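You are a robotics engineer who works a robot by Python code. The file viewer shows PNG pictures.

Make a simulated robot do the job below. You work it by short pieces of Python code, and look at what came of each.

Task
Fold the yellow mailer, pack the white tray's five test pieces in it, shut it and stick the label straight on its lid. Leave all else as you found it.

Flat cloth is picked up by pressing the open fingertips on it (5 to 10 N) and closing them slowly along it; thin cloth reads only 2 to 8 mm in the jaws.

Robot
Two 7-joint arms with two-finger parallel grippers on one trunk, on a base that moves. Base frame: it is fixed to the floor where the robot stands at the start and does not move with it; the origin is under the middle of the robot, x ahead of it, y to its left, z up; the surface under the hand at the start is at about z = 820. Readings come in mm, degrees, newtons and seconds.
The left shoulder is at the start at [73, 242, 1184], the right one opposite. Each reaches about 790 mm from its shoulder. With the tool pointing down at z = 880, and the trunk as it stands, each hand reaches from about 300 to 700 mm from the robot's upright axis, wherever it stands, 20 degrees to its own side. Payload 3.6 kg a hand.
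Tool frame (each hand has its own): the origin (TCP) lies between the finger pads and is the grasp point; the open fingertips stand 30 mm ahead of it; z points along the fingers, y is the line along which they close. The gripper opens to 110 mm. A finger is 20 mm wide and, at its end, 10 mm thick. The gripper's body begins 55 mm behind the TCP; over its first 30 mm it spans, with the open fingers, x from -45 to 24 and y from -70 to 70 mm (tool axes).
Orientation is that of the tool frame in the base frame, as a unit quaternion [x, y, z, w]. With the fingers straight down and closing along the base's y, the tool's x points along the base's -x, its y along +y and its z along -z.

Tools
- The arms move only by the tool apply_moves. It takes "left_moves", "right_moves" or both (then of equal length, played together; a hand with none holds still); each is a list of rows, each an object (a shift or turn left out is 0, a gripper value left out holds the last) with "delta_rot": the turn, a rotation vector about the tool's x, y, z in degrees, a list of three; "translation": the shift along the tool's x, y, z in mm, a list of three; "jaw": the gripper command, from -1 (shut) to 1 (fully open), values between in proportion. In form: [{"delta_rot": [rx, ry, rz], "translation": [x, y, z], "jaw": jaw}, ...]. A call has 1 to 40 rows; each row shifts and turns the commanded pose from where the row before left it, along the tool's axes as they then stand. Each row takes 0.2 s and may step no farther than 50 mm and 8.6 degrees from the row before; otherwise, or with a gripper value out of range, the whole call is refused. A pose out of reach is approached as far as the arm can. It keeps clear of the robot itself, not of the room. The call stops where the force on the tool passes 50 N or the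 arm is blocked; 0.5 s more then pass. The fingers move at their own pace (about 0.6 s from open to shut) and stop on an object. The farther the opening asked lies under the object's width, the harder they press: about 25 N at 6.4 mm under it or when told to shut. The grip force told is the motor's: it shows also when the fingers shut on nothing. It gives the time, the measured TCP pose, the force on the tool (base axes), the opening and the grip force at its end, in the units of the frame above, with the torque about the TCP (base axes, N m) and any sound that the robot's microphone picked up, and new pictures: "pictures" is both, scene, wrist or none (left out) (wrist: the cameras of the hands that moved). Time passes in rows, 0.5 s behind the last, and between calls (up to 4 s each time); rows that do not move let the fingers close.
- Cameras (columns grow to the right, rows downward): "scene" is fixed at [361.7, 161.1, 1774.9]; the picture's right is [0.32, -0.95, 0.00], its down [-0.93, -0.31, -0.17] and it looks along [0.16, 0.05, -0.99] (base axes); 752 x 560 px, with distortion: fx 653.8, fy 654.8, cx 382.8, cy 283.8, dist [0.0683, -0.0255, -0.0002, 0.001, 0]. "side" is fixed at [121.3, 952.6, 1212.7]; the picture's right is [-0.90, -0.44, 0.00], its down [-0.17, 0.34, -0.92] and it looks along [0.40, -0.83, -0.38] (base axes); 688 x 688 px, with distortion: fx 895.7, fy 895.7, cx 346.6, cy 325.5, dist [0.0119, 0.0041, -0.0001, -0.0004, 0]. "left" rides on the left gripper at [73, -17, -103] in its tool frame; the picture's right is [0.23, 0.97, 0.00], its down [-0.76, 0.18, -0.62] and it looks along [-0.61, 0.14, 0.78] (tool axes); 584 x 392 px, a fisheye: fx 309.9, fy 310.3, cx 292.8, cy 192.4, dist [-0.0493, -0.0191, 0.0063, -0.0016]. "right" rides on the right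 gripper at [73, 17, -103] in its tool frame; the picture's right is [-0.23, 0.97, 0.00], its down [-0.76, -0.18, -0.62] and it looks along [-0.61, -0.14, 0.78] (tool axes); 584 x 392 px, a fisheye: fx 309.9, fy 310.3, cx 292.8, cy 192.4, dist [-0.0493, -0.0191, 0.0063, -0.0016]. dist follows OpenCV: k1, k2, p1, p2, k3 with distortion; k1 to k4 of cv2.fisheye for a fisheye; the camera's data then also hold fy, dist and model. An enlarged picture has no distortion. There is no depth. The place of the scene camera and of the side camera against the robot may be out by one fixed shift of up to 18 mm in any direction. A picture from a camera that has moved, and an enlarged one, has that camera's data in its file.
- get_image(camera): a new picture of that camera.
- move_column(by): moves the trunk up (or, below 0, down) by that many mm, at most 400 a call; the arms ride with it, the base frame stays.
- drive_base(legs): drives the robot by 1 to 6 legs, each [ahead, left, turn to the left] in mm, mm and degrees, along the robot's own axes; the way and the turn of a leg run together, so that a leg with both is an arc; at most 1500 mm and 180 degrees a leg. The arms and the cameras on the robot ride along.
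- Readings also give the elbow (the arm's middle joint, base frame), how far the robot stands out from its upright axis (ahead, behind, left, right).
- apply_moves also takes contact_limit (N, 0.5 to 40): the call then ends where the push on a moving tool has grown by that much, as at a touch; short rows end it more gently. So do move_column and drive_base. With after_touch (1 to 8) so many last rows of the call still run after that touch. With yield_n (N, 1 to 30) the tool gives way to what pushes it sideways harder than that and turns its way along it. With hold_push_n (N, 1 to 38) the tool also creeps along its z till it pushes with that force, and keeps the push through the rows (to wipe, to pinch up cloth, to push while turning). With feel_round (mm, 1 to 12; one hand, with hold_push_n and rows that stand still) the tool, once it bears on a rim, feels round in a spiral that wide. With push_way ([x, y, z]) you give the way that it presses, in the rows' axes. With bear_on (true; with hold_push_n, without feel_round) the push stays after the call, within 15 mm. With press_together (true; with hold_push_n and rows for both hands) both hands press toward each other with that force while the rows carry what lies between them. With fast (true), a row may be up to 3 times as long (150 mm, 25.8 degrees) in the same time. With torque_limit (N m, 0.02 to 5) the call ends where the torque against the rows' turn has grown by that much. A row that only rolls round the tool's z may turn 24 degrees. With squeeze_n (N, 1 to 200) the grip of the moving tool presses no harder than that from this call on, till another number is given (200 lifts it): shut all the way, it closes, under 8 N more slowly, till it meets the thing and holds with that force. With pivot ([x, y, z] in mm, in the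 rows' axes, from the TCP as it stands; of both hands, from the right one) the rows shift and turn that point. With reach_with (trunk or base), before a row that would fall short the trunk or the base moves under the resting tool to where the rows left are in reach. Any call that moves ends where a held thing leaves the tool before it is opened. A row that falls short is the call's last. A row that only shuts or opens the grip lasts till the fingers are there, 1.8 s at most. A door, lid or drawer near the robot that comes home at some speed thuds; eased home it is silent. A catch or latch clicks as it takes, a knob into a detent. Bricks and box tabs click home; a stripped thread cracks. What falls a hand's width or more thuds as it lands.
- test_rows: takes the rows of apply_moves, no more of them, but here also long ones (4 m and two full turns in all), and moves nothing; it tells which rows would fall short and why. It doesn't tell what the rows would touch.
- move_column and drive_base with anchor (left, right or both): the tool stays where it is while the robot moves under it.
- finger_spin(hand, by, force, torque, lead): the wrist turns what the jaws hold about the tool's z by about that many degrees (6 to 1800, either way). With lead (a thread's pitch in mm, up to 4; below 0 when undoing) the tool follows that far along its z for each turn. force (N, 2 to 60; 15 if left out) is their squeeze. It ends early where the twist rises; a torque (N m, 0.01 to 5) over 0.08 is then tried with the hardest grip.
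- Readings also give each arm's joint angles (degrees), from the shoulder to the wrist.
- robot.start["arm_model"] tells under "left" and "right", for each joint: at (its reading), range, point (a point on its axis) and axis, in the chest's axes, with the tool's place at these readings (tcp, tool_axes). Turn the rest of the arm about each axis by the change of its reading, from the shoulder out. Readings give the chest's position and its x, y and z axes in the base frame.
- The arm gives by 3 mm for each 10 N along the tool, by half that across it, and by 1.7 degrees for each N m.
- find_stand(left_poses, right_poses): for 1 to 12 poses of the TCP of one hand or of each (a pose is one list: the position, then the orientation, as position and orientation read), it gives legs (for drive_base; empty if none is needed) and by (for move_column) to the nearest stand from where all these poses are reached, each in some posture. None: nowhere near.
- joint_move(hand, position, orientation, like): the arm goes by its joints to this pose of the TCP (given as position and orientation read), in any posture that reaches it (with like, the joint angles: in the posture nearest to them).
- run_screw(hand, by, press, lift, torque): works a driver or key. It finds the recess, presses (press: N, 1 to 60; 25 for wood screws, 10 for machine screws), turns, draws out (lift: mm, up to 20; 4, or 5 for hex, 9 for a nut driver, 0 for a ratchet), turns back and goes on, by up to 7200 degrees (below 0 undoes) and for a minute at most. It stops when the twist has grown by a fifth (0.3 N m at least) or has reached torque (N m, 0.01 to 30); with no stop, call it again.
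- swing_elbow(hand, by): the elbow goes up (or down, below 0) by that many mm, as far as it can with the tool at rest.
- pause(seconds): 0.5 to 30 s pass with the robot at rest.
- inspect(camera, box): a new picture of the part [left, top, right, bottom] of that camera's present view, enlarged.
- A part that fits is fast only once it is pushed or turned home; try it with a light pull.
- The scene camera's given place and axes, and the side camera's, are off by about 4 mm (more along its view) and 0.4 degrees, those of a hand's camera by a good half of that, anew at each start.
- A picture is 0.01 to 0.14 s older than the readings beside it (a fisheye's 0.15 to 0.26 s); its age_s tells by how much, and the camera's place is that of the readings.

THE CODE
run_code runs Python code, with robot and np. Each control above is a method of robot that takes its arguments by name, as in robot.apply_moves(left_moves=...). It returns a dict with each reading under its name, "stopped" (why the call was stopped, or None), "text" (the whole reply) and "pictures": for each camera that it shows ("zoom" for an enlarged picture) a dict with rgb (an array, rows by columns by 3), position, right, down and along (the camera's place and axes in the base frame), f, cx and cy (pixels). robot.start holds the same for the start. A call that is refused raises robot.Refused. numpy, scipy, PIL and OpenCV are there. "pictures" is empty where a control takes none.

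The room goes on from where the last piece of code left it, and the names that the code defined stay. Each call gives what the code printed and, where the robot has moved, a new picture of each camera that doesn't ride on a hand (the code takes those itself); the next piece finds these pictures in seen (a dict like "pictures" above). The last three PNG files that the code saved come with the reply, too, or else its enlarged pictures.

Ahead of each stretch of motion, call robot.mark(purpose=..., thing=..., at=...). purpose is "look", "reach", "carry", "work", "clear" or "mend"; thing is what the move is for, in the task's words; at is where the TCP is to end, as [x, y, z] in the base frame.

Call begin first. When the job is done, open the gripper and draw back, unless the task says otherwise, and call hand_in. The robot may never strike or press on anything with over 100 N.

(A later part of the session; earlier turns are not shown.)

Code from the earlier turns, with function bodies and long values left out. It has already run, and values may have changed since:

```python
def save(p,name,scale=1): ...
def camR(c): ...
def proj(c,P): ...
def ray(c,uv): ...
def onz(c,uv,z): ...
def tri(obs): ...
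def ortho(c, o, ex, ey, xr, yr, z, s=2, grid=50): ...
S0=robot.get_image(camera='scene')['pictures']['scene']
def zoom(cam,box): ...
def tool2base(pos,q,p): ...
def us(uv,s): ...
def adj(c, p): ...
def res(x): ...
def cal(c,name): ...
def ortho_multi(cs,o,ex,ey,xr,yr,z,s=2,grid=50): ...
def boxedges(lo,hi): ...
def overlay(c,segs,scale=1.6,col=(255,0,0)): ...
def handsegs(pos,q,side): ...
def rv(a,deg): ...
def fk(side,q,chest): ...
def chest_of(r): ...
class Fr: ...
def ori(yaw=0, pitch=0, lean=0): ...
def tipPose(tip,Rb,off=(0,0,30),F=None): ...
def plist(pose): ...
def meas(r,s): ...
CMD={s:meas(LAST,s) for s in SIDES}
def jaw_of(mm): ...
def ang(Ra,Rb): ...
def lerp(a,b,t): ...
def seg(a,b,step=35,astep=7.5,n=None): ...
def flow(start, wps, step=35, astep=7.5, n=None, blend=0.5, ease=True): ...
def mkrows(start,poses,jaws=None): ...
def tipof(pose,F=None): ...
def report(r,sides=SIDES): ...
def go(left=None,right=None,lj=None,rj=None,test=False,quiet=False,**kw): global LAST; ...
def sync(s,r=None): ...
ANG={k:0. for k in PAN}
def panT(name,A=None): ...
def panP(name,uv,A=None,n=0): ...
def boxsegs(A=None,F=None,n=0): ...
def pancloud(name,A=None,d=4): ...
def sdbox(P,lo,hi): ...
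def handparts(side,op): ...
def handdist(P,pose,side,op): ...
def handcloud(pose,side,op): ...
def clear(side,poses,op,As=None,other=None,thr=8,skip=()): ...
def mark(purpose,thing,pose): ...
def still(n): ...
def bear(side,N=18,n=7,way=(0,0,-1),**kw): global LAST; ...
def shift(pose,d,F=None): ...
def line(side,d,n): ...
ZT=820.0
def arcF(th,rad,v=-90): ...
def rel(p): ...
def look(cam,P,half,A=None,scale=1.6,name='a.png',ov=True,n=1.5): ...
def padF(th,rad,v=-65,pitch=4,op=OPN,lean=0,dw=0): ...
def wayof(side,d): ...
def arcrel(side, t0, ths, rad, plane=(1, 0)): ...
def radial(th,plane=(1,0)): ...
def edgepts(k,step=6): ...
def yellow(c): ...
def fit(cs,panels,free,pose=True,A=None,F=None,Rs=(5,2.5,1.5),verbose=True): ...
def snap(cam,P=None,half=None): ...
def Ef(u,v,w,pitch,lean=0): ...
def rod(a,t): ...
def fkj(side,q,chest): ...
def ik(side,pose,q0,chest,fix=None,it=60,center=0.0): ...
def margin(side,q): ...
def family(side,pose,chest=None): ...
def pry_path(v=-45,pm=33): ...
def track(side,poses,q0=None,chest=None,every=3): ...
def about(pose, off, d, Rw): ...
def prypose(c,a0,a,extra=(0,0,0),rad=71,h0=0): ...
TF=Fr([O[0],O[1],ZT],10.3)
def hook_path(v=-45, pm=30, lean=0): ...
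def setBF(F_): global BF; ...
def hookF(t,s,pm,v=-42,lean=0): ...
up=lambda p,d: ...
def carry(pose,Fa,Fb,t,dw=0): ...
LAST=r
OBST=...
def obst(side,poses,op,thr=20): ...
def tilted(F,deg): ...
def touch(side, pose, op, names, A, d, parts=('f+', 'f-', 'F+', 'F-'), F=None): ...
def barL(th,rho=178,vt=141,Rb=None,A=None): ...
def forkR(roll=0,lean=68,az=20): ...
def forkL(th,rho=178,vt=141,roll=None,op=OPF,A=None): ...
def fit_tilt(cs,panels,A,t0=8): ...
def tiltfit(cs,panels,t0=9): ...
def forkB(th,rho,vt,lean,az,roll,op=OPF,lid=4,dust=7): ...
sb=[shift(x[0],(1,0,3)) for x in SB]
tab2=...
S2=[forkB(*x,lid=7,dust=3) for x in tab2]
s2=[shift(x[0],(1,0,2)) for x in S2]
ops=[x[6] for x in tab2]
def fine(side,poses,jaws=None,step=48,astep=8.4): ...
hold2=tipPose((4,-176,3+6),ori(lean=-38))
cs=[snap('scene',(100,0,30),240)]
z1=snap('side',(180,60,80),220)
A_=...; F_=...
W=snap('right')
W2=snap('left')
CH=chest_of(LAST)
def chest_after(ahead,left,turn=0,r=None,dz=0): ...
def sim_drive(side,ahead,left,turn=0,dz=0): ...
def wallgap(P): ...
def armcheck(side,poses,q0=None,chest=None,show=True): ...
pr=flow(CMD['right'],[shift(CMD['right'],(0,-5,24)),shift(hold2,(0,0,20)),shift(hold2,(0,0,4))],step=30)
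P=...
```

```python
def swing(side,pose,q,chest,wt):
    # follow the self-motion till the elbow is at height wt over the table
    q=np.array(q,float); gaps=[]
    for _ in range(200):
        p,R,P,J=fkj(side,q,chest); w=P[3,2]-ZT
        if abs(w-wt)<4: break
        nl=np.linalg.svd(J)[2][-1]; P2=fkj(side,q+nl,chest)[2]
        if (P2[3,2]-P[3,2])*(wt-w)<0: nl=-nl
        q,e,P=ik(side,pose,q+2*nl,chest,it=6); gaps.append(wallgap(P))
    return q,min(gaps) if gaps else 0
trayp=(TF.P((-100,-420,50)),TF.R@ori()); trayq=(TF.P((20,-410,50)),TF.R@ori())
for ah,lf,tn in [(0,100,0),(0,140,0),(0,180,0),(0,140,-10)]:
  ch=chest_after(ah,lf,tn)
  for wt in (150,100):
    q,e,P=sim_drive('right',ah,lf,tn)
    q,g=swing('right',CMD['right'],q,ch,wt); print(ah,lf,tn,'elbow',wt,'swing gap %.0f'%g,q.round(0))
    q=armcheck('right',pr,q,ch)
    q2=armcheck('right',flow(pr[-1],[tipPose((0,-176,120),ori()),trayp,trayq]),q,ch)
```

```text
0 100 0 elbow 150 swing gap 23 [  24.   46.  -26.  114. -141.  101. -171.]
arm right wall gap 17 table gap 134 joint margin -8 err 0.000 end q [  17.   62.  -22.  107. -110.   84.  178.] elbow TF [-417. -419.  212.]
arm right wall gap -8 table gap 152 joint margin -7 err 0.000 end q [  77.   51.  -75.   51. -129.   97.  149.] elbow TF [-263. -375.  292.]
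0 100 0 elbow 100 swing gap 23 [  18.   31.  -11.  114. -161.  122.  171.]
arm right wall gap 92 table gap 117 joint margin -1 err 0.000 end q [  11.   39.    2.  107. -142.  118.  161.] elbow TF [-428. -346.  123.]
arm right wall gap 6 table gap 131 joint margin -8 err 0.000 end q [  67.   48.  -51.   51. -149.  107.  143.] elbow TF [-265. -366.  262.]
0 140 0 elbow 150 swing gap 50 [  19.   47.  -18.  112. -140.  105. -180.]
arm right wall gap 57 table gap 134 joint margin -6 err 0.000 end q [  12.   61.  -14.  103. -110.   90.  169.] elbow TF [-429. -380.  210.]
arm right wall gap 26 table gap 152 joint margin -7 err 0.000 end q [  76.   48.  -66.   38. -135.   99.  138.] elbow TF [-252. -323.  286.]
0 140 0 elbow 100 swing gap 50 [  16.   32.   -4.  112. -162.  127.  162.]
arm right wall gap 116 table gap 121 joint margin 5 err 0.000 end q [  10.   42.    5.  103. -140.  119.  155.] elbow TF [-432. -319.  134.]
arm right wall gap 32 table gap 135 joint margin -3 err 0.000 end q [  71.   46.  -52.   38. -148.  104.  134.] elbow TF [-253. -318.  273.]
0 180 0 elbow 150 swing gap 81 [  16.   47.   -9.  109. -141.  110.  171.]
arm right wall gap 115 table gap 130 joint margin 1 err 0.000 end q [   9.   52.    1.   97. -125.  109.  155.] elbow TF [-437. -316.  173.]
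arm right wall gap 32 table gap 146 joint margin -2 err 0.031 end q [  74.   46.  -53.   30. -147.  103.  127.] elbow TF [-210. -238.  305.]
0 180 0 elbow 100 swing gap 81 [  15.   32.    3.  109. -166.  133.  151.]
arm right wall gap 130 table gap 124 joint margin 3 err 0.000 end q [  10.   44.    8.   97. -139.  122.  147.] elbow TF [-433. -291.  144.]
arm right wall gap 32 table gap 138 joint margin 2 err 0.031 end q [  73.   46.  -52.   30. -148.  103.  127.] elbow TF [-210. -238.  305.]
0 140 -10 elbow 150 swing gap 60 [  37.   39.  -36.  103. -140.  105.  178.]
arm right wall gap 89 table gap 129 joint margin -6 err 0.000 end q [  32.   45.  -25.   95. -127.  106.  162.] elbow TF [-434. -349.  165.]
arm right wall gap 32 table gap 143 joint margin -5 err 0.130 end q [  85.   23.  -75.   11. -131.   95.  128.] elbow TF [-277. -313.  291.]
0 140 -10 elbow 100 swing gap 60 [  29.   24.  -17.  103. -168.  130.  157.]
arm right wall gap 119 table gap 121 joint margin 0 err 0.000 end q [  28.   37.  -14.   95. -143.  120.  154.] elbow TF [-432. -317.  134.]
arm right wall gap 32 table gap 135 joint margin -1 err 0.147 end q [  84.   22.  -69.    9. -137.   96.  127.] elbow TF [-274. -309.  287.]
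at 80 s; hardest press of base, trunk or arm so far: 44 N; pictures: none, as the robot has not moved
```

```python
def TP(tip,R): return tipPose(tip,R,F=TF)
def fam(side,pose,chest,brs=(1,-1)):
    for br in brs:
        out=[]; seed=None
        for q3 in (-135,-115,-95,-75,-55,-35,-15,5,25):
            got=None
            for s0 in ([seed] if seed is not None else [])+[[80,25,q3,100,q5,br*90,0] for q5 in (-120,0,120)]:
                s0=np.array(s0,float); s0[2]=q3
                q,e,P=ik(side,pose,s0,chest,fix=2,it=40)
                if e<0.01 and q[5]*br>0 and q[3]>0 and -30<q[1]<100: got=(q,P); break
            if got:
                seed=got[0]; q,P=got; Q=TF.inv(np.linspace(P[3],P[5],8)); tg=(sdbox(Q,(-184,-510,-60),(575,900,0))-np.linspace(68,52,8)).min()
                out.append('%d:w%d g%d m%d%s'%(q3,P[3,2]-ZT,wallgap(P) if side=='right' else 999,margin(side,q),'!' if tg<20 else ''))
        print('    br',br,' | '.join(out))
keys1={'a':TP((-130,-240,5),ori(lean=-8)),'b':TP((-150,140,5),ori(lean=-30)),'c':TP((-205,-270,-18),ori(lean=-22))}
keys2={'d1':TP((-110,-170,25),ori(lean=-15)),'d2':TP((110,-170,25),ori(lean=-40)),'e':TP((0,-225,15),ori(lean=-35)),'e2':TP((-10,-100,15),ori()),'f':TP((-120,-420,10),ori(yaw=-40)),'f2':TP((20,-410,10),ori(yaw=-40))}
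for keys,ah in ((keys1,0),(keys2,60)):
    ch=chest_after(ah,90,0)
    for k,p in keys.items(): print(k); fam('right',p,ch)
```

```text
a
    br 1 -135:w380 g8 m12 | -115:w346 g0 m16 | -95:w318 g-2 m12 | -75:w291 g-2 m8 | -55:w260 g3 m3 | -35:w218 g18 m-5 | -15:w155 g59 m-4
    br -1 -135:w380 g8 m12 | -115:w346 g0 m31 | -95:w318 g-2 m31 | -75:w291 g-2 m31 | -55:w260 g3 m31 | -35:w218 g18 m31 | -15:w155 g59 m31
b
    br 1 -135:w398 g263 m12 | -115:w318 g208 m32 | -95:w241 g187 m34 | -75:w172 g194 m20 | -55:w110 g231 m1 | -35:w72 g309 m-4 | -15:w92 g428 m-3
    br -1 -135:w398 g263 m12 | -115:w318 g208 m32 | -95:w241 g187 m37 | -75:w172 g194 m37 | -55:w110 g230 m36 | -35:w72 g308 m20 | -15:w92 g428 m-3
c
    br 1 -135:w350 g-27 m-2 | -115:w342 g-28 m-2 | -95:w335 g-28 m-2 | -75:w329 g-28 m-3 | -55:w322 g-28 m-3 | -35:w310 g-27 m-4 | -15:w282 g-21 m-7 | 5:w187 g22 m7
    br -1 -135:w350 g-27 m12 | -115:w342 g-28 m28 | -95:w335 g-28 m28 | -75:w329 g-28 m28 | -55:w322 g-28 m28 | -35:w310 g-27 m28 | -15:w282 g-21 m28 | 5:w187 g21 m28
d1
    br 1 -135:w384 g8 m12 | -115:w348 g0 m19 | -95:w319 g-3 m19 | -75:w291 g-2 m19 | -55:w258 g2 m15 | -35:w213 g18 m6 | -15:w142 g68 m-1
    br -1 -135:w384 g8 m12 | -115:w348 g0 m19 | -95:w319 g-3 m19 | -75:w291 g-2 m19 | -55:w258 g2 m19 | -35:w213 g18 m19 | -15:w142 g68 m19
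d2
    br 1 -135:w341 g115 m12 | -115:w316 g103 m23 | -95:w290 g98 m18 | -75:w262 g100 m17 | -55:w235 g108 m18 | -35:w209 g125 m23 | -15:w187 g134 m10 | 5:w176 g134 m-13 | 25:w179 g134 m17
    br -1 -135:w341 g115 m-7 | -115:w316 g103 m-6 | -95:w290 g98 m8 | -75:w262 g100 m21 | -55:w235 g108 m33 | -35:w209 g125 m44 | -15:w187 g134 m43 | 5:w176 g134 m30 | 25:w179 g134 m19
e
    br 1 -135:w367 g26 m12 | -115:w336 g16 m8 | -95:w308 g12 m5 | -75:w280 g13 m4 | -55:w248 g20 m5 | -35:w210 g36 m8 | -15:w163 g71 m18 | 5:w119 g94 m-10
    br -1 -135:w367 g26 m4 | -115:w336 g16 m16 | -95:w308 g12 m23 | -75:w280 g13 m29 | -55:w248 g20 m35 | -35:w210 g36 m40 | -15:w163 g71 m44 | 5:w119 g94 m20
e2
    br 1 -135:w414 g146 m12 | -115:w354 g112 m32 | -95:w298 g100 m27 | -75:w243 g104 m15 | -55:w187 g126 m-5 | -35:w132 g175 m9
    br -1 -135:w414 g146 m12 | -115:w354 g112 m32 | -95:w298 g100 m41 | -75:w243 g104 m41 | -55:w187 g126 m35 | -35:w132 g175 m9
f
    br 1 -135:w352 g-31 m12 | -115:w351 g-31 m27 | -95:w350 g-31 m27 | -75:w349 g-31 m27 | -55:w347 g-31 m27 | -35:w345 g-31 m26 | -15:w339 g-31 m25 | 5:w373 g-30 m30 | 25:w356 g-31 m23
    br -1 -135:w352 g-31 m12 | -115:w351 g-31 m32 | -95:w350 g-31 m38 | -75:w349 g-31 m38 | -55:w347 g-31 m38 | -35:w345 g-31 m38 | -15:w339 g-31 m38 | 5:w372 g-30 m38 | 25:w355 g-31 m23
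f2
    br 1 -135:w376 g15 m12 | -115:w348 g7 m20 | -95:w322 g5 m17 | -75:w296 g6 m13 | -55:w267 g10 m8 | -35:w233 g21 m0 | -15:w193 g35 m-12 | 5:w156 g35 m12 | 25:w141 g35 m13
    br -1 -135:w376 g14 m12 | -115:w348 g7 m32 | -95:w322 g5 m50 | -75:w296 g6 m55 | -55:w267 g10 m59 | -35:w233 g21 m51 | -15:w193 g35 m37 | 5:w156 g35 m21 | 25:w141 g35 m13
at 80 s; hardest press of base, trunk or arm so far: 44 N; pictures: none, as the robot has not moved
```

```python
mark('mend','yellow mailer (room for the right elbow)',meas(LAST,'right'))
r=robot.drive_base(legs=[[10,160,0]],anchor='both'); LAST=r; CH=chest_of(r); report(r); print(r['robot x, y, heading'],r['stands out'],TF.inv(r['right_elbow']),TF.inv(list(r['robot x, y, heading'][:2])+[0]))
sync('left'); sync('right')
cs=[snap('scene',(100,0,30),240)]
F_,A_=fit(cs,['outL','inL','outR','inR'],[],Rs=(8,5,2.5,1.5)); setBF(F_)
def rest_on(u,v,R,w=3,op=0):
    # pose whose lowest fingertip corner is at (u,v,w)
    cs_=[np.array([x,y,30.]) for x in (-10,10) for y in (-op/2-10,op/2+10)]
    low=min((R@c)[2] for c in cs_)-(R@np.array([0,0,30.]))[2]
    return tipPose((u,v,w-low),R)
for v,ln,yw in [(-232,-10,-45),(-222,-16,-60),(-238,-6,-45)]:
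    hold2=rest_on(10,v,ori(yaw=yw,lean=ln))
    pr=flow(CMD['right'],[shift(CMD['right'],(0,-5,28)),shift(hold2,(0,0,24)),shift(hold2,(0,0,4))],step=30)
    armcheck('right',pr); clear('right',[hold2]*len(S2),0,[x[1] for x in S2],thr=25,skip=('inR','spR','outR'))
```

```text
left tip [211.9 106.8  92.3] err [0.2 0.4 0.5] 0.1 deg F [ 0.3  0.3 -0.8] T [-0.01  0.01  0.01] open 80.3 grip 0.2 q [51.5, -5.4, -10.9, 44.4, 112.3, -84.6, 7.1]
  right tip [   9.7 -100.4    4.6] err [0.2 0.2 0. ] 0.5 deg F [-3.8 -2.4 32.2] T [0.14 0.19 0.14] open 0.1 grip 0.1 q [92.7, 70.6, -116.0, 112.5, -90.8, 50.0, -161.9]
  stopped: None ['time: 83.3', 'hardest press of base, trunk or arm so far: 44 N', 'stops so far: 2, the hardest at 62 N']
[-190.4, 227.1, 10.3] [648.0, 320.0, 301.0, 598.0] [-330.55756142 -374.94299911  339.5       ] [-529.16495895  151.8578187  -820.        ]
fit n {'outL': 1, 'inL': 33, 'outR': 1, 'inR': 13} med 0.08 d [ 0.01  0.44 -0.03] {} yaw 7.31
box in table frame [-134.9   -6.9    0. ] 7.34
arm right wall gap 47 table gap 160 joint margin 10 err 0.000 end q [  89.   80. -106.  109. -111.   73. -125.] elbow TF [-378. -392.  343.]
clear right {'table': (3.0, 0), ('dustR', 'cam'): (-5.6, 12), ('dustR', 'stalk'): (23.5, 11)}
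arm right wall gap 46 table gap 160 joint margin 10 err 0.000 end q [  85.   81. -102.  107. -103.   70. -114.] elbow TF [-383. -393.  340.]
clear right {'table': (3.0, 0), ('dustR', 'cam'): (-6.8, 11)}
arm right wall gap 48 table gap 161 joint margin 10 err 0.000 end q [  90.   79. -106.  110. -116.   75. -122.] elbow TF [-374. -390.  343.]
clear right {'table': (3.0, 0), ('dustR', 'body'): (24.7, 10), ('dustR', 'cam'): (-8.1, 12), ('dustR', 'stalk'): (19.1, 11)}
at 83 s; hardest press of base, trunk or arm so far: 44 N; pictures: scene, side, 213_zoom.png
```

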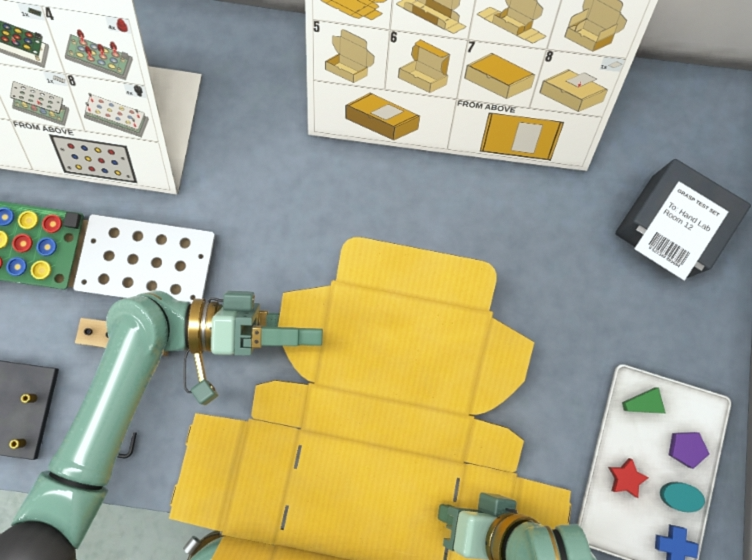

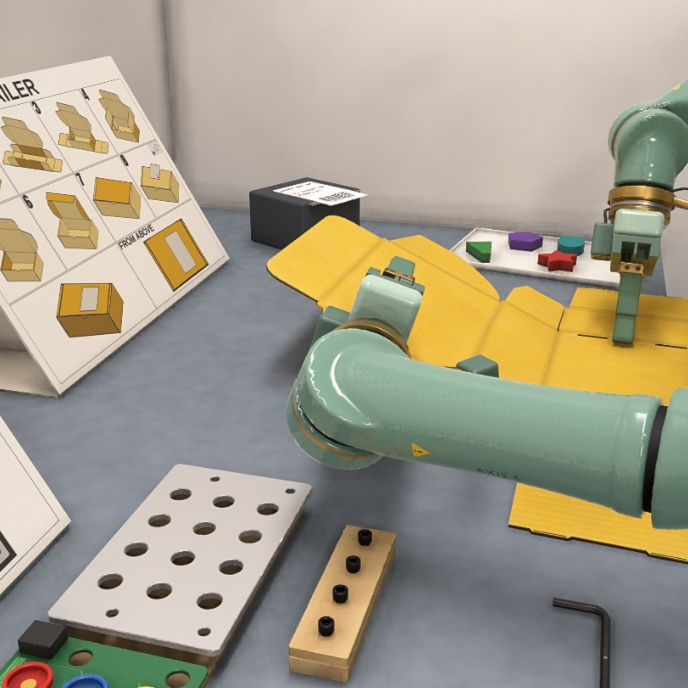

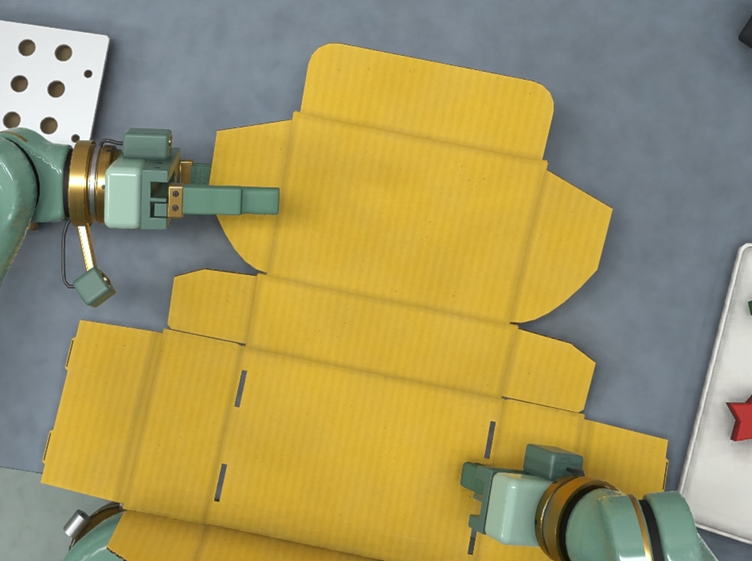

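```python
S2=[forkB(*x,lid=7,dust=3) for x in tab2]; s2=[shift(x[0],(1,0,2)) for x in S2]
for v,ln,yw in [(-232,-10,-15),(-235,-14,-22),(-242,-14,-30),(-225,-18,-20)]:
    hold2=rest_on(10,v,ori(yaw=yw,lean=ln))
    pr=flow(CMD['right'],[shift(CMD['right'],(0,-5,28)),shift(hold2,(0,0,24)),shift(hold2,(0,0,4))],step=30)
    armcheck('right',pr); clear('right',[hold2]*len(S2),0,[x[1] for x in S2],thr=25,skip=('inR','spR','outR'))
armcheck('left',s2); go(fine('left',s2),test=True)
```

```text
arm right wall gap 47 table gap 159 joint margin 10 err 0.000 end q [  92.   80. -109.  109. -111.   72. -154.] elbow TF [-377. -391.  345.]
clear right {'table': (3.0, 0), ('dustR', 'body'): (20.2, 12)}
arm right wall gap 46 table gap 159 joint margin 10 err 0.000 end q [  91.   81. -108.  107. -104.   70. -153.] elbow TF [-384. -393.  345.]
clear right {'table': (3.0, 0)}
arm right wall gap 45 table gap 160 joint margin 10 err 0.000 end q [  90.   81. -107.  106. -104.   70. -146.] elbow TF [-387. -394.  345.]
clear right {'table': (3.0, 0)}
arm right wall gap 46 table gap 159 joint margin 10 err 0.000 end q [  89.   81. -107.  106.  -99.   68. -157.] elbow TF [-385. -393.  343.]
clear right {'table': (3.0, 0)}
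arm left  table gap 64 joint margin 18 err 0.000 end q [ 11.  12. -24. 120. 103. -88. -40.] elbow TF [-421.  446.   57.]
test 16 rows: every row is in reach
at 83 s; hardest press of base, trunk or arm so far: 44 N; pictures: scene, side
```

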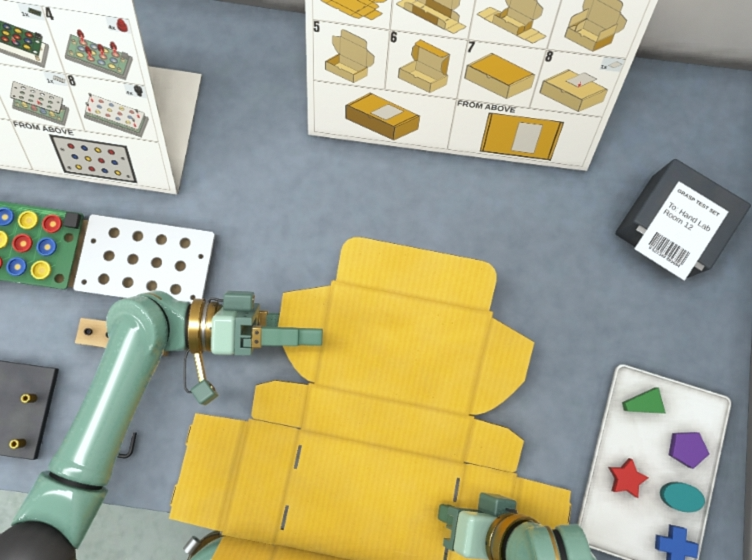

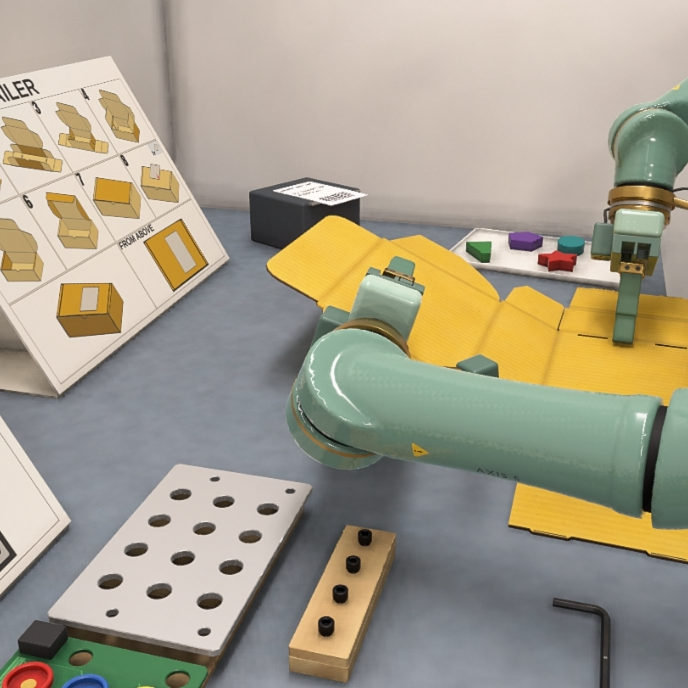

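```python
hold2=rest_on(12,-233,ori(yaw=-20,lean=-14))
pr=flow(CMD['right'],[shift(CMD['right'],(0,-5,30)),shift(hold2,(0,0,24)),shift(hold2,(0,0,4))],step=32)
mark('work','yellow mailer (hold its side panel down)',hold2)
r=go(None,pr); print(TF.inv(r['right_elbow']))
assert not r['stopped']
r=bear('right',28,6)
cs=[snap('scene',(100,0,30),240)]
F_,A_=fit(cs,['outL','inL','outR','inR'],[],Rs=(8,5,2.5,1.5)); setBF(F_)
S2=[forkB(*x,lid=7,dust=3) for x in tab2]; s2=[shift(x[0],(0,0,1)) for x in S2]
p,j=fine('left',s2[:13],[jaw_of(o) for o in ops[:13]])
mark('work','back wall of the mailer',s2[-1])
r=go(p+[p[-1]]*2,None,j); report(r,['right'])
cs=[snap('scene',(20,0,60),260)]
z1=snap('side',(20,60,90),220)
overlay(z1,boxsegs(dict(ANG,back=122,lid=7),n=0),1.5).save('a.png'); overlay(cs[0],boxsegs(dict(ANG,back=122,lid=7),n=0),1.5).save('b.png')
```

```text
right tip [  10.7 -233.6    4.8] err [-1.3 -0.5 -5.3] 0.6 deg F [-2.1 -1.  14.9] T [-0.11 -0.05 -0.03] open 0.1 grip 0.1 q [96.7, 79.9, -116.0, 106.7, -103.3, 67.0, -152.8]
  stopped: None ['time: 85.1', "right joints allow a turn about the tool's z of: [320.0, -20.0]", 'hardest press of base, trunk or arm so far: 44 N', 'stops so far: 2, the hardest at 62 N']
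[-376.65503587 -390.34893464  347.2       ]
  left tip [213.6 104.4  92.9] err [ 1.7 -2.3  0.6] 0.0 deg F [-0.5 -0.1  0. ] T [-0.02 -0.02 -0.02] open 80.3 grip 0.0 q [51.5, -5.4, -10.9, 44.4, 112.3, -84.6, 7.1]
  right tip [  10.6 -233.8    4.5] err [-1.5 -0.7 -5.6] 0.6 deg F [-5.9 -1.1 26.2] T [-0.04  0.05  0.01] open 0.1 grip 0.1 q [96.6, 80.0, -115.8, 106.7, -103.3, 66.9, -152.8]
  stopped: None ['time: 86.4', "right joints allow a turn about the tool's z of: [320.0, -20.0]", 'hardest press of base, trunk or arm so far: 44 N', 'stops so far: 2, the hardest at 62 N']
fit n {'outL': 2, 'inL': 33, 'outR': 1, 'inR': 13} med 0.1 d [-0.14 -1.7   0.35] {} yaw 7.69
box in table frame [-135.2   -9.     0. ] 7.72
  left tip [-33.  106.4 129.3] err [ 1.8 -2.  -0.9] 0.2 deg F [1.2 1.1 0. ] T [-0.01  0.    0.04] open 51.8 grip 0.7 q [13.7, 2.4, -17.6, 116.6, 104.7, -99.1, -29.3]
  stopped: None ['time: 90.2', "left joints allow a turn about the tool's z of: [90.0, -210.0]", 'hardest press of base, trunk or arm so far: 44 N', 'stops so far: 2, the hardest at 62 N']
  right tip [   9.6 -231.3    4.5] err [0.4 0.5 0. ] 0.2 deg F [-5.1 -1.  27.8] T [-0.05  0.02  0.04] open 0.1 grip 0.0 q [96.4, 79.8, -115.8, 106.5, -103.2, 66.7, -152.8]
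  stopped: None ['time: 90.2', "left joints allow a turn about the tool's z of: [90.0, -210.0]", 'hardest press of base, trunk or arm so far: 44 N', 'stops so far: 2, the hardest at 62 N']
at 90 s; hardest press of base, trunk or arm so far: 44 N; pictures: scene, side, a.png, b.png
```

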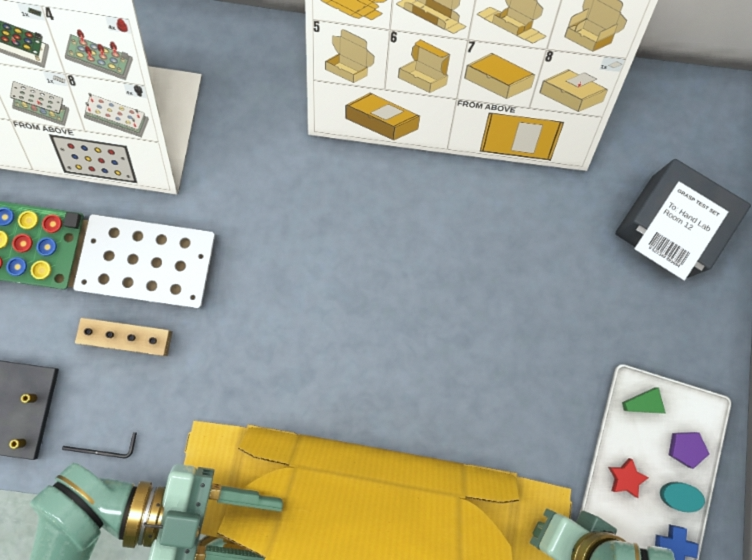

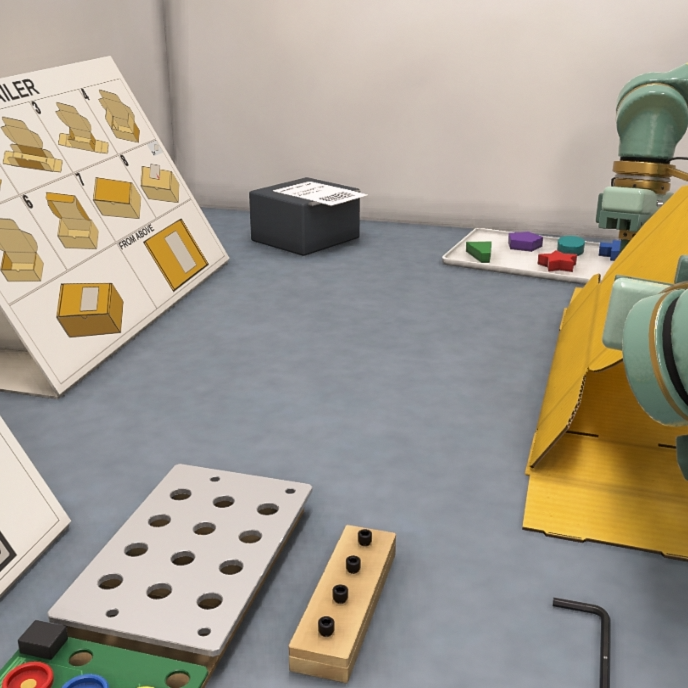

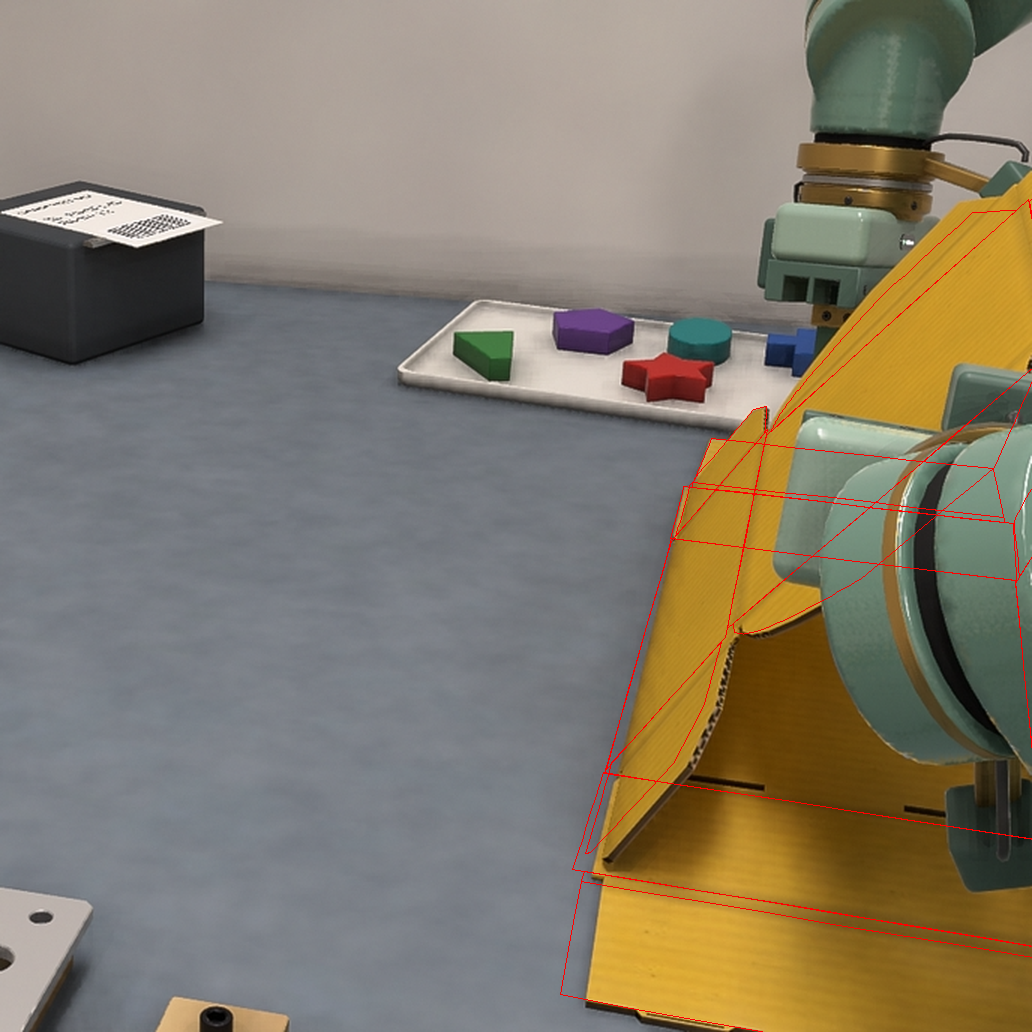

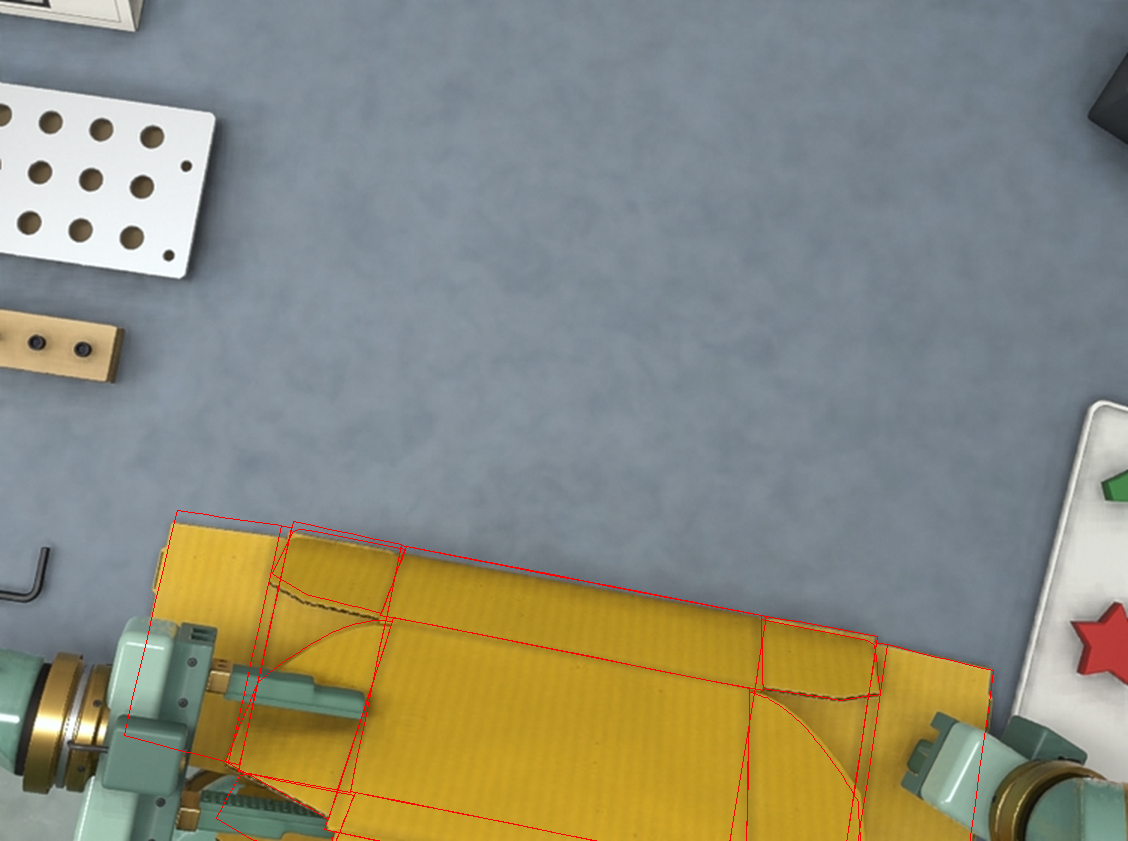

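```python
A=dict(ANG); A['back']=122; A['lid']=5
cS=snap('scene'); cD=snap('side')
save(overlay(cS,boxsegs(A),1.5),'a.png') if False else None
print(OBST)
```

```text
{'plate': ((92, 268, 0), (212, 465, 26)), 'block': ((18, 283, 0), (62, 405, 34)), 'key': ((-125, 325, 0), (-85, 430, 6)), 'tray': ((-150, -485, 0), (105, -287, 14)), 'pieces': ((-150, -460, 0), (75, -310, 30)), 'cardL': ((255, 338, 0), (455, 700, 260))}
at 90 s; hardest press of base, trunk or arm so far: 44 N; pictures: none, as the robot has not moved
```

```python
zS=snap('scene',(0,0,30),170); zD=snap('side',(0,0,60),330)
F_,A=fit([zS,zD],['base','outL','inL','outR','inR','lid','tuck','dustR','dustL','front','earFL','earFR','earBL','earBR'],['back','lid','front','dustL','outL'],A=A,Rs=(10,5,2.5,1.5))
print(TF.inv(F_.o))
overlay(zS,boxsegs(A,F_,n=1.5),1.4).save('a.png'); overlay(zD,boxsegs(A,F_,n=1.5),1.4).save('b.png')
```

```text
fit n {'base': 0, 'outL': 25, 'inL': 32, 'outR': 22, 'inR': 17, 'lid': 0, 'tuck': 1, 'dustR': 23, 'dustL': 17, 'front': 0, 'earFL': 2, 'earFR': 1, 'earBL': 50, 'earBR': 50} med 0.36 d [-3.    0.84  0.94] {'back': np.float64(121.7), 'lid': np.float64(4.2), 'front': np.float64(102.3), 'dustL': np.float64(1.2), 'outL': np.float64(-0.0)} yaw 8.66
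[-138.13029779   -7.98244457    0.        ]
at 90 s; hardest press of base, trunk or arm so far: 44 N; pictures: a.png, b.png
```

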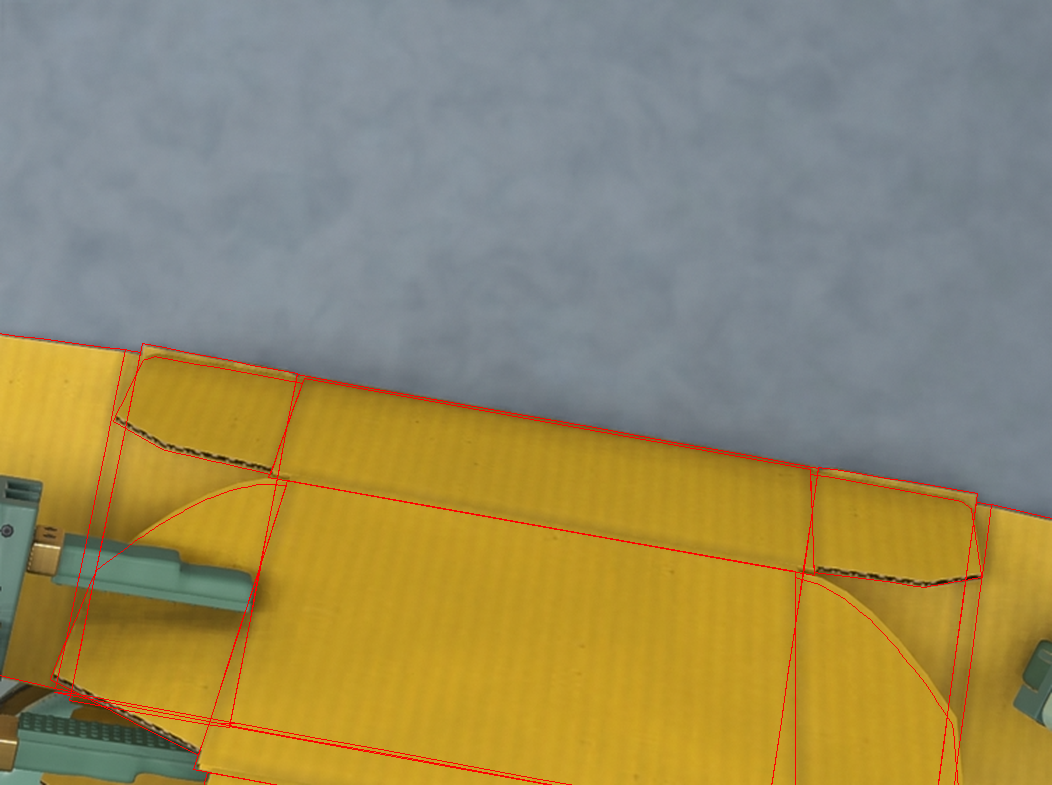

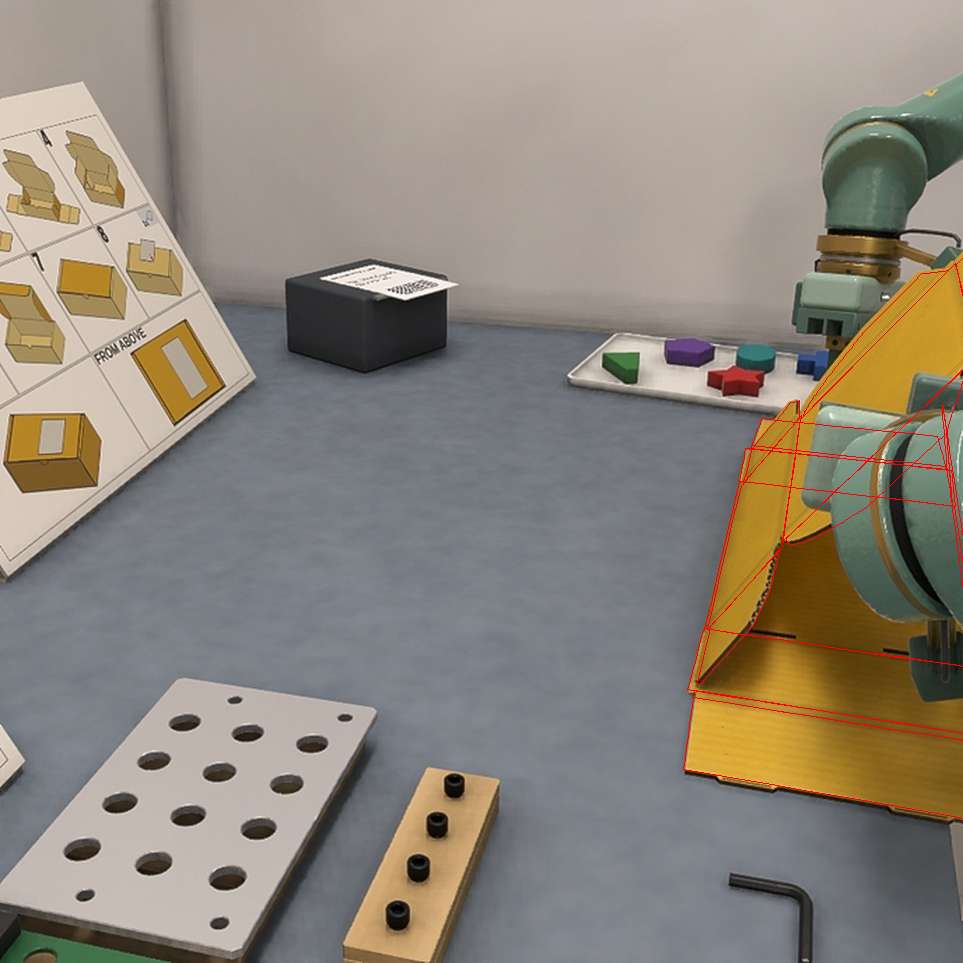

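```python
setBF(F_); ANG['back']=121.7; ANG['lid']=4.2
save(cS,'a.png',1.5); save(cD,'b.png',1.3)
S2=[forkB(*x,lid=4.5,dust=2) for x in tab2]
print([tipof(p).round(1) for p,_ in S2[12:]], tipof(CMD['left']).round(1), tipof(meas(LAST,'left')).round(1))
ps=[p for p,_ in S2[13:16]]; As=[a for _,a in S2[13:16]]
clear('left',ps,52,As,other=(CMD['right'],0))
clear('right',[CMD['right']]*3,0,As)
armcheck('left',ps)
print(LAST['text'])
```

```text
box in table frame [-138.1   -8.4    0. ] 8.69
[array([-32. , 108.4, 131.2]), array([-42.9, 108.7, 122.8]), array([-53.1, 108.9, 113.5]), array([-62.6, 109.2, 103.1])] [-30.1 108.5 130.3] [-28.2 106.5 129.3]
clear left {('lid', 'f+'): (1.3, 2), ('dustL', 'f+'): (0.1, 2), ('dustL', 'F+'): (3.9, 0), 'hand': (301.5, 1)}
clear right {('inR', 'f+'): (1.1, 2), ('inR', 'f-'): (-0.9, 0), 'table': (1.4, 0)}
arm left  table gap 95 joint margin 23 err 0.000 end q [  7.   6. -20. 121. 101. -95. -39.] elbow TF [-441.  414.   51.]
time: 90.2
left_position: [175.0, 269.3, 956.1]
left_orientation: [0.535, 0.572, -0.392, 0.483]
left_ft_force: [1.0, 1.2, 0.0]
left_mean force: [0.95, 0.63, 0.25]
left_ft_torque: [-0.01, 0.0, 0.04]
left_opening: 51.8
left_grasp_force: 0.7
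left_joint angles: [13.7, 2.4, -17.6, 116.6, 104.7, -99.1, -29.3]
left_elbow: [-103.9, 492.0, 873.2]
right_position: [267.4, -95.7, 853.6]
right_orientation: [0.115, 0.986, 0.117, -0.027]
right_ft_force: [-4.9, -1.7, 27.8]
right_mean force: [-4.27, -1.01, 26.57]
right_still pressing with: 28
right_ft_torque: [-0.05, 0.01, 0.04]
right_opening: 0.1
right_grasp_force: 0.0
right_joint angles: [96.4, 79.8, -115.8, 106.5, -103.2, 66.7, -152.8]
right_elbow: [56.6, -279.1, 1167.2]
left joints allow a turn about the tool's z of: [90.0, -210.0]
trunk travel left (down, up): [-300.0, 463.0]
robot x, y, heading: [-190.4, 227.0, 10.2]
stands out: [439.0, 320.0, 307.0, 608.0]
chest position: [-140.3, 238.4, 1188.1]
chest axes: [[0.9733, 0.1775, -0.1455], [-0.1796, 0.9837, -0.0014], [0.1429, 0.0275, 0.9894]]
hardest press of base, trunk or arm so far: 44 N
stops so far: 2, the hardest at 62 N
at 90 s; hardest press of base, trunk or arm so far: 44 N; pictures: a.png, b.png
```

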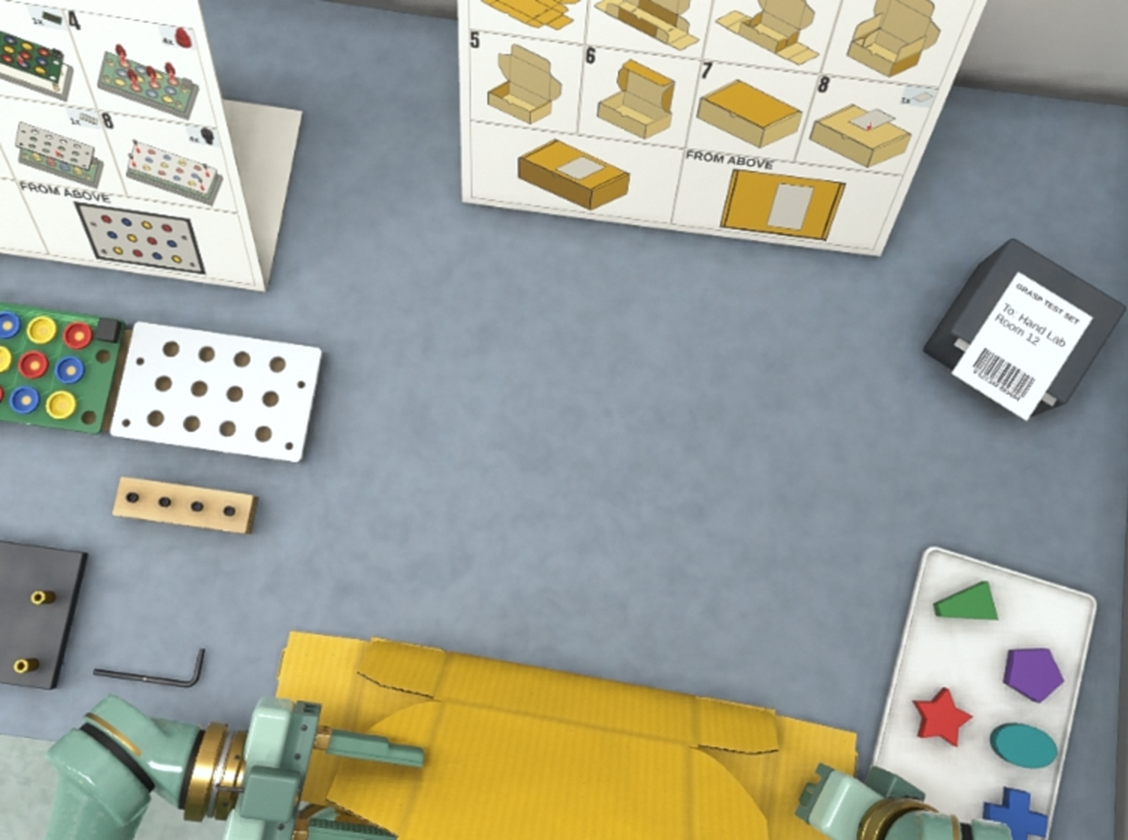

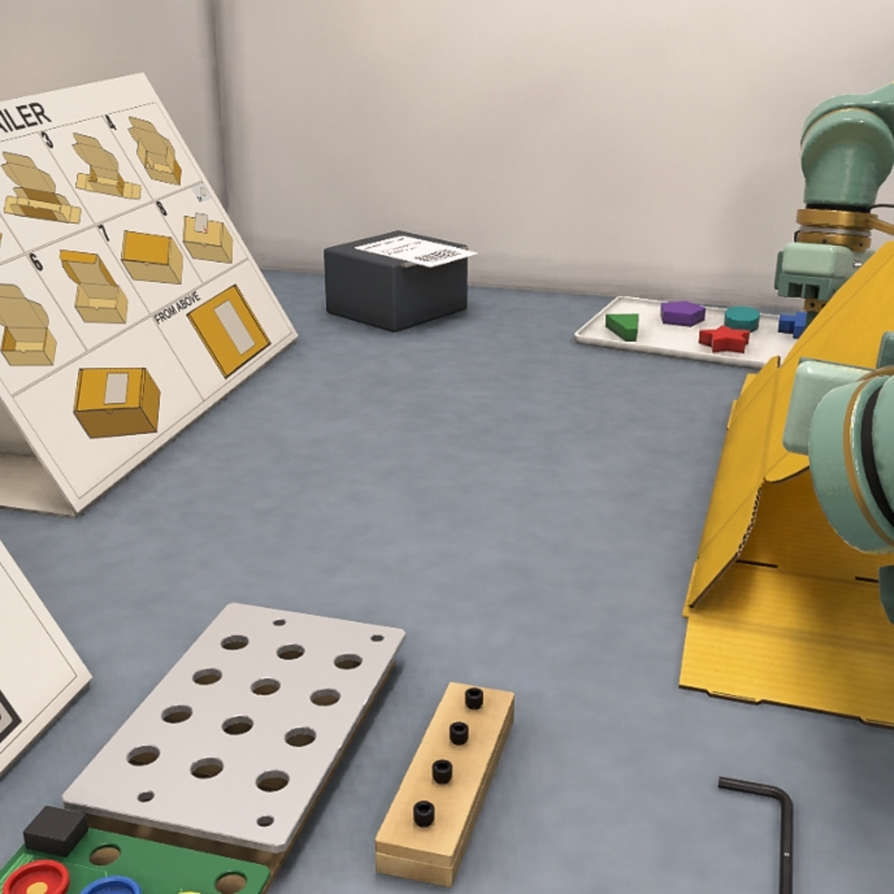

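```python
ps=[shift(p,(-1.0,0,0)) for p,_ in S2[13:16]]
mark('work','back wall of the yellow mailer',ps[-1])
r=go(left=fine('left',ps)+[ps[-1]]*2,lj=jaw_of(52))
report(r,['right'])
A=dict(ANG,back=136,lid=5)
zS=snap('scene',(0,0,30),170); zD=snap('side',(0,0,60),330)
F_,A=fit([zS,zD],['base','outL','inL','outR','inR','lid','tuck','dustR','dustL','earBL','earBR'],['back','lid','dustL'],A=A,Rs=(5,2.5,1.5))
overlay(zS,boxsegs(A,F_,n=1.5),1.4).save('a.png'); overlay(zD,boxsegs(A,F_,n=1.5),1.4).save('b.png')
```

```text
left tip [-60.3 105.5 103.6] err [ 3.3 -3.6  0.5] 0.2 deg F [ 2.1 -0.3  0.8] T [-0.02 -0.07  0.05] open 52.1 grip 0.8 q [6.0, 2.8, -18.3, 121.0, 100.5, -98.2, -38.3]
  stopped: None ['time: 91.3', "left joints allow a turn about the tool's z of: [90.0, -210.0]", 'hardest press of base, trunk or arm so far: 44 N', 'stops so far: 2, the hardest at 62 N']
  right tip [   8.8 -232.     4.5] err [0.5 0.4 0. ] 0.2 deg F [-5.1 -1.4 28.6] T [-0.05  0.06  0.  ] open 0.1 grip 0.0 q [96.5, 79.8, -115.8, 106.5, -103.2, 66.8, -152.7]
  stopped: None ['time: 91.3', "left joints allow a turn about the tool's z of: [90.0, -210.0]", 'hardest press of base, trunk or arm so far: 44 N', 'stops so far: 2, the hardest at 62 N']
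fit n {'base': 0, 'outL': 22, 'inL': 31, 'outR': 22, 'inR': 17, 'lid': 0, 'tuck': 0, 'dustR': 14, 'dustL': 10, 'earBL': 42, 'earBR': 44} med 0.28 d [-0.19  0.42  0.  ] {'back': np.float64(135.7), 'lid': np.float64(7.0), 'dustL': np.float64(2.1)} yaw 8.69
at 91 s; hardest press of base, trunk or arm so far: 44 N; pictures: scene, side, a.png, b.png
```

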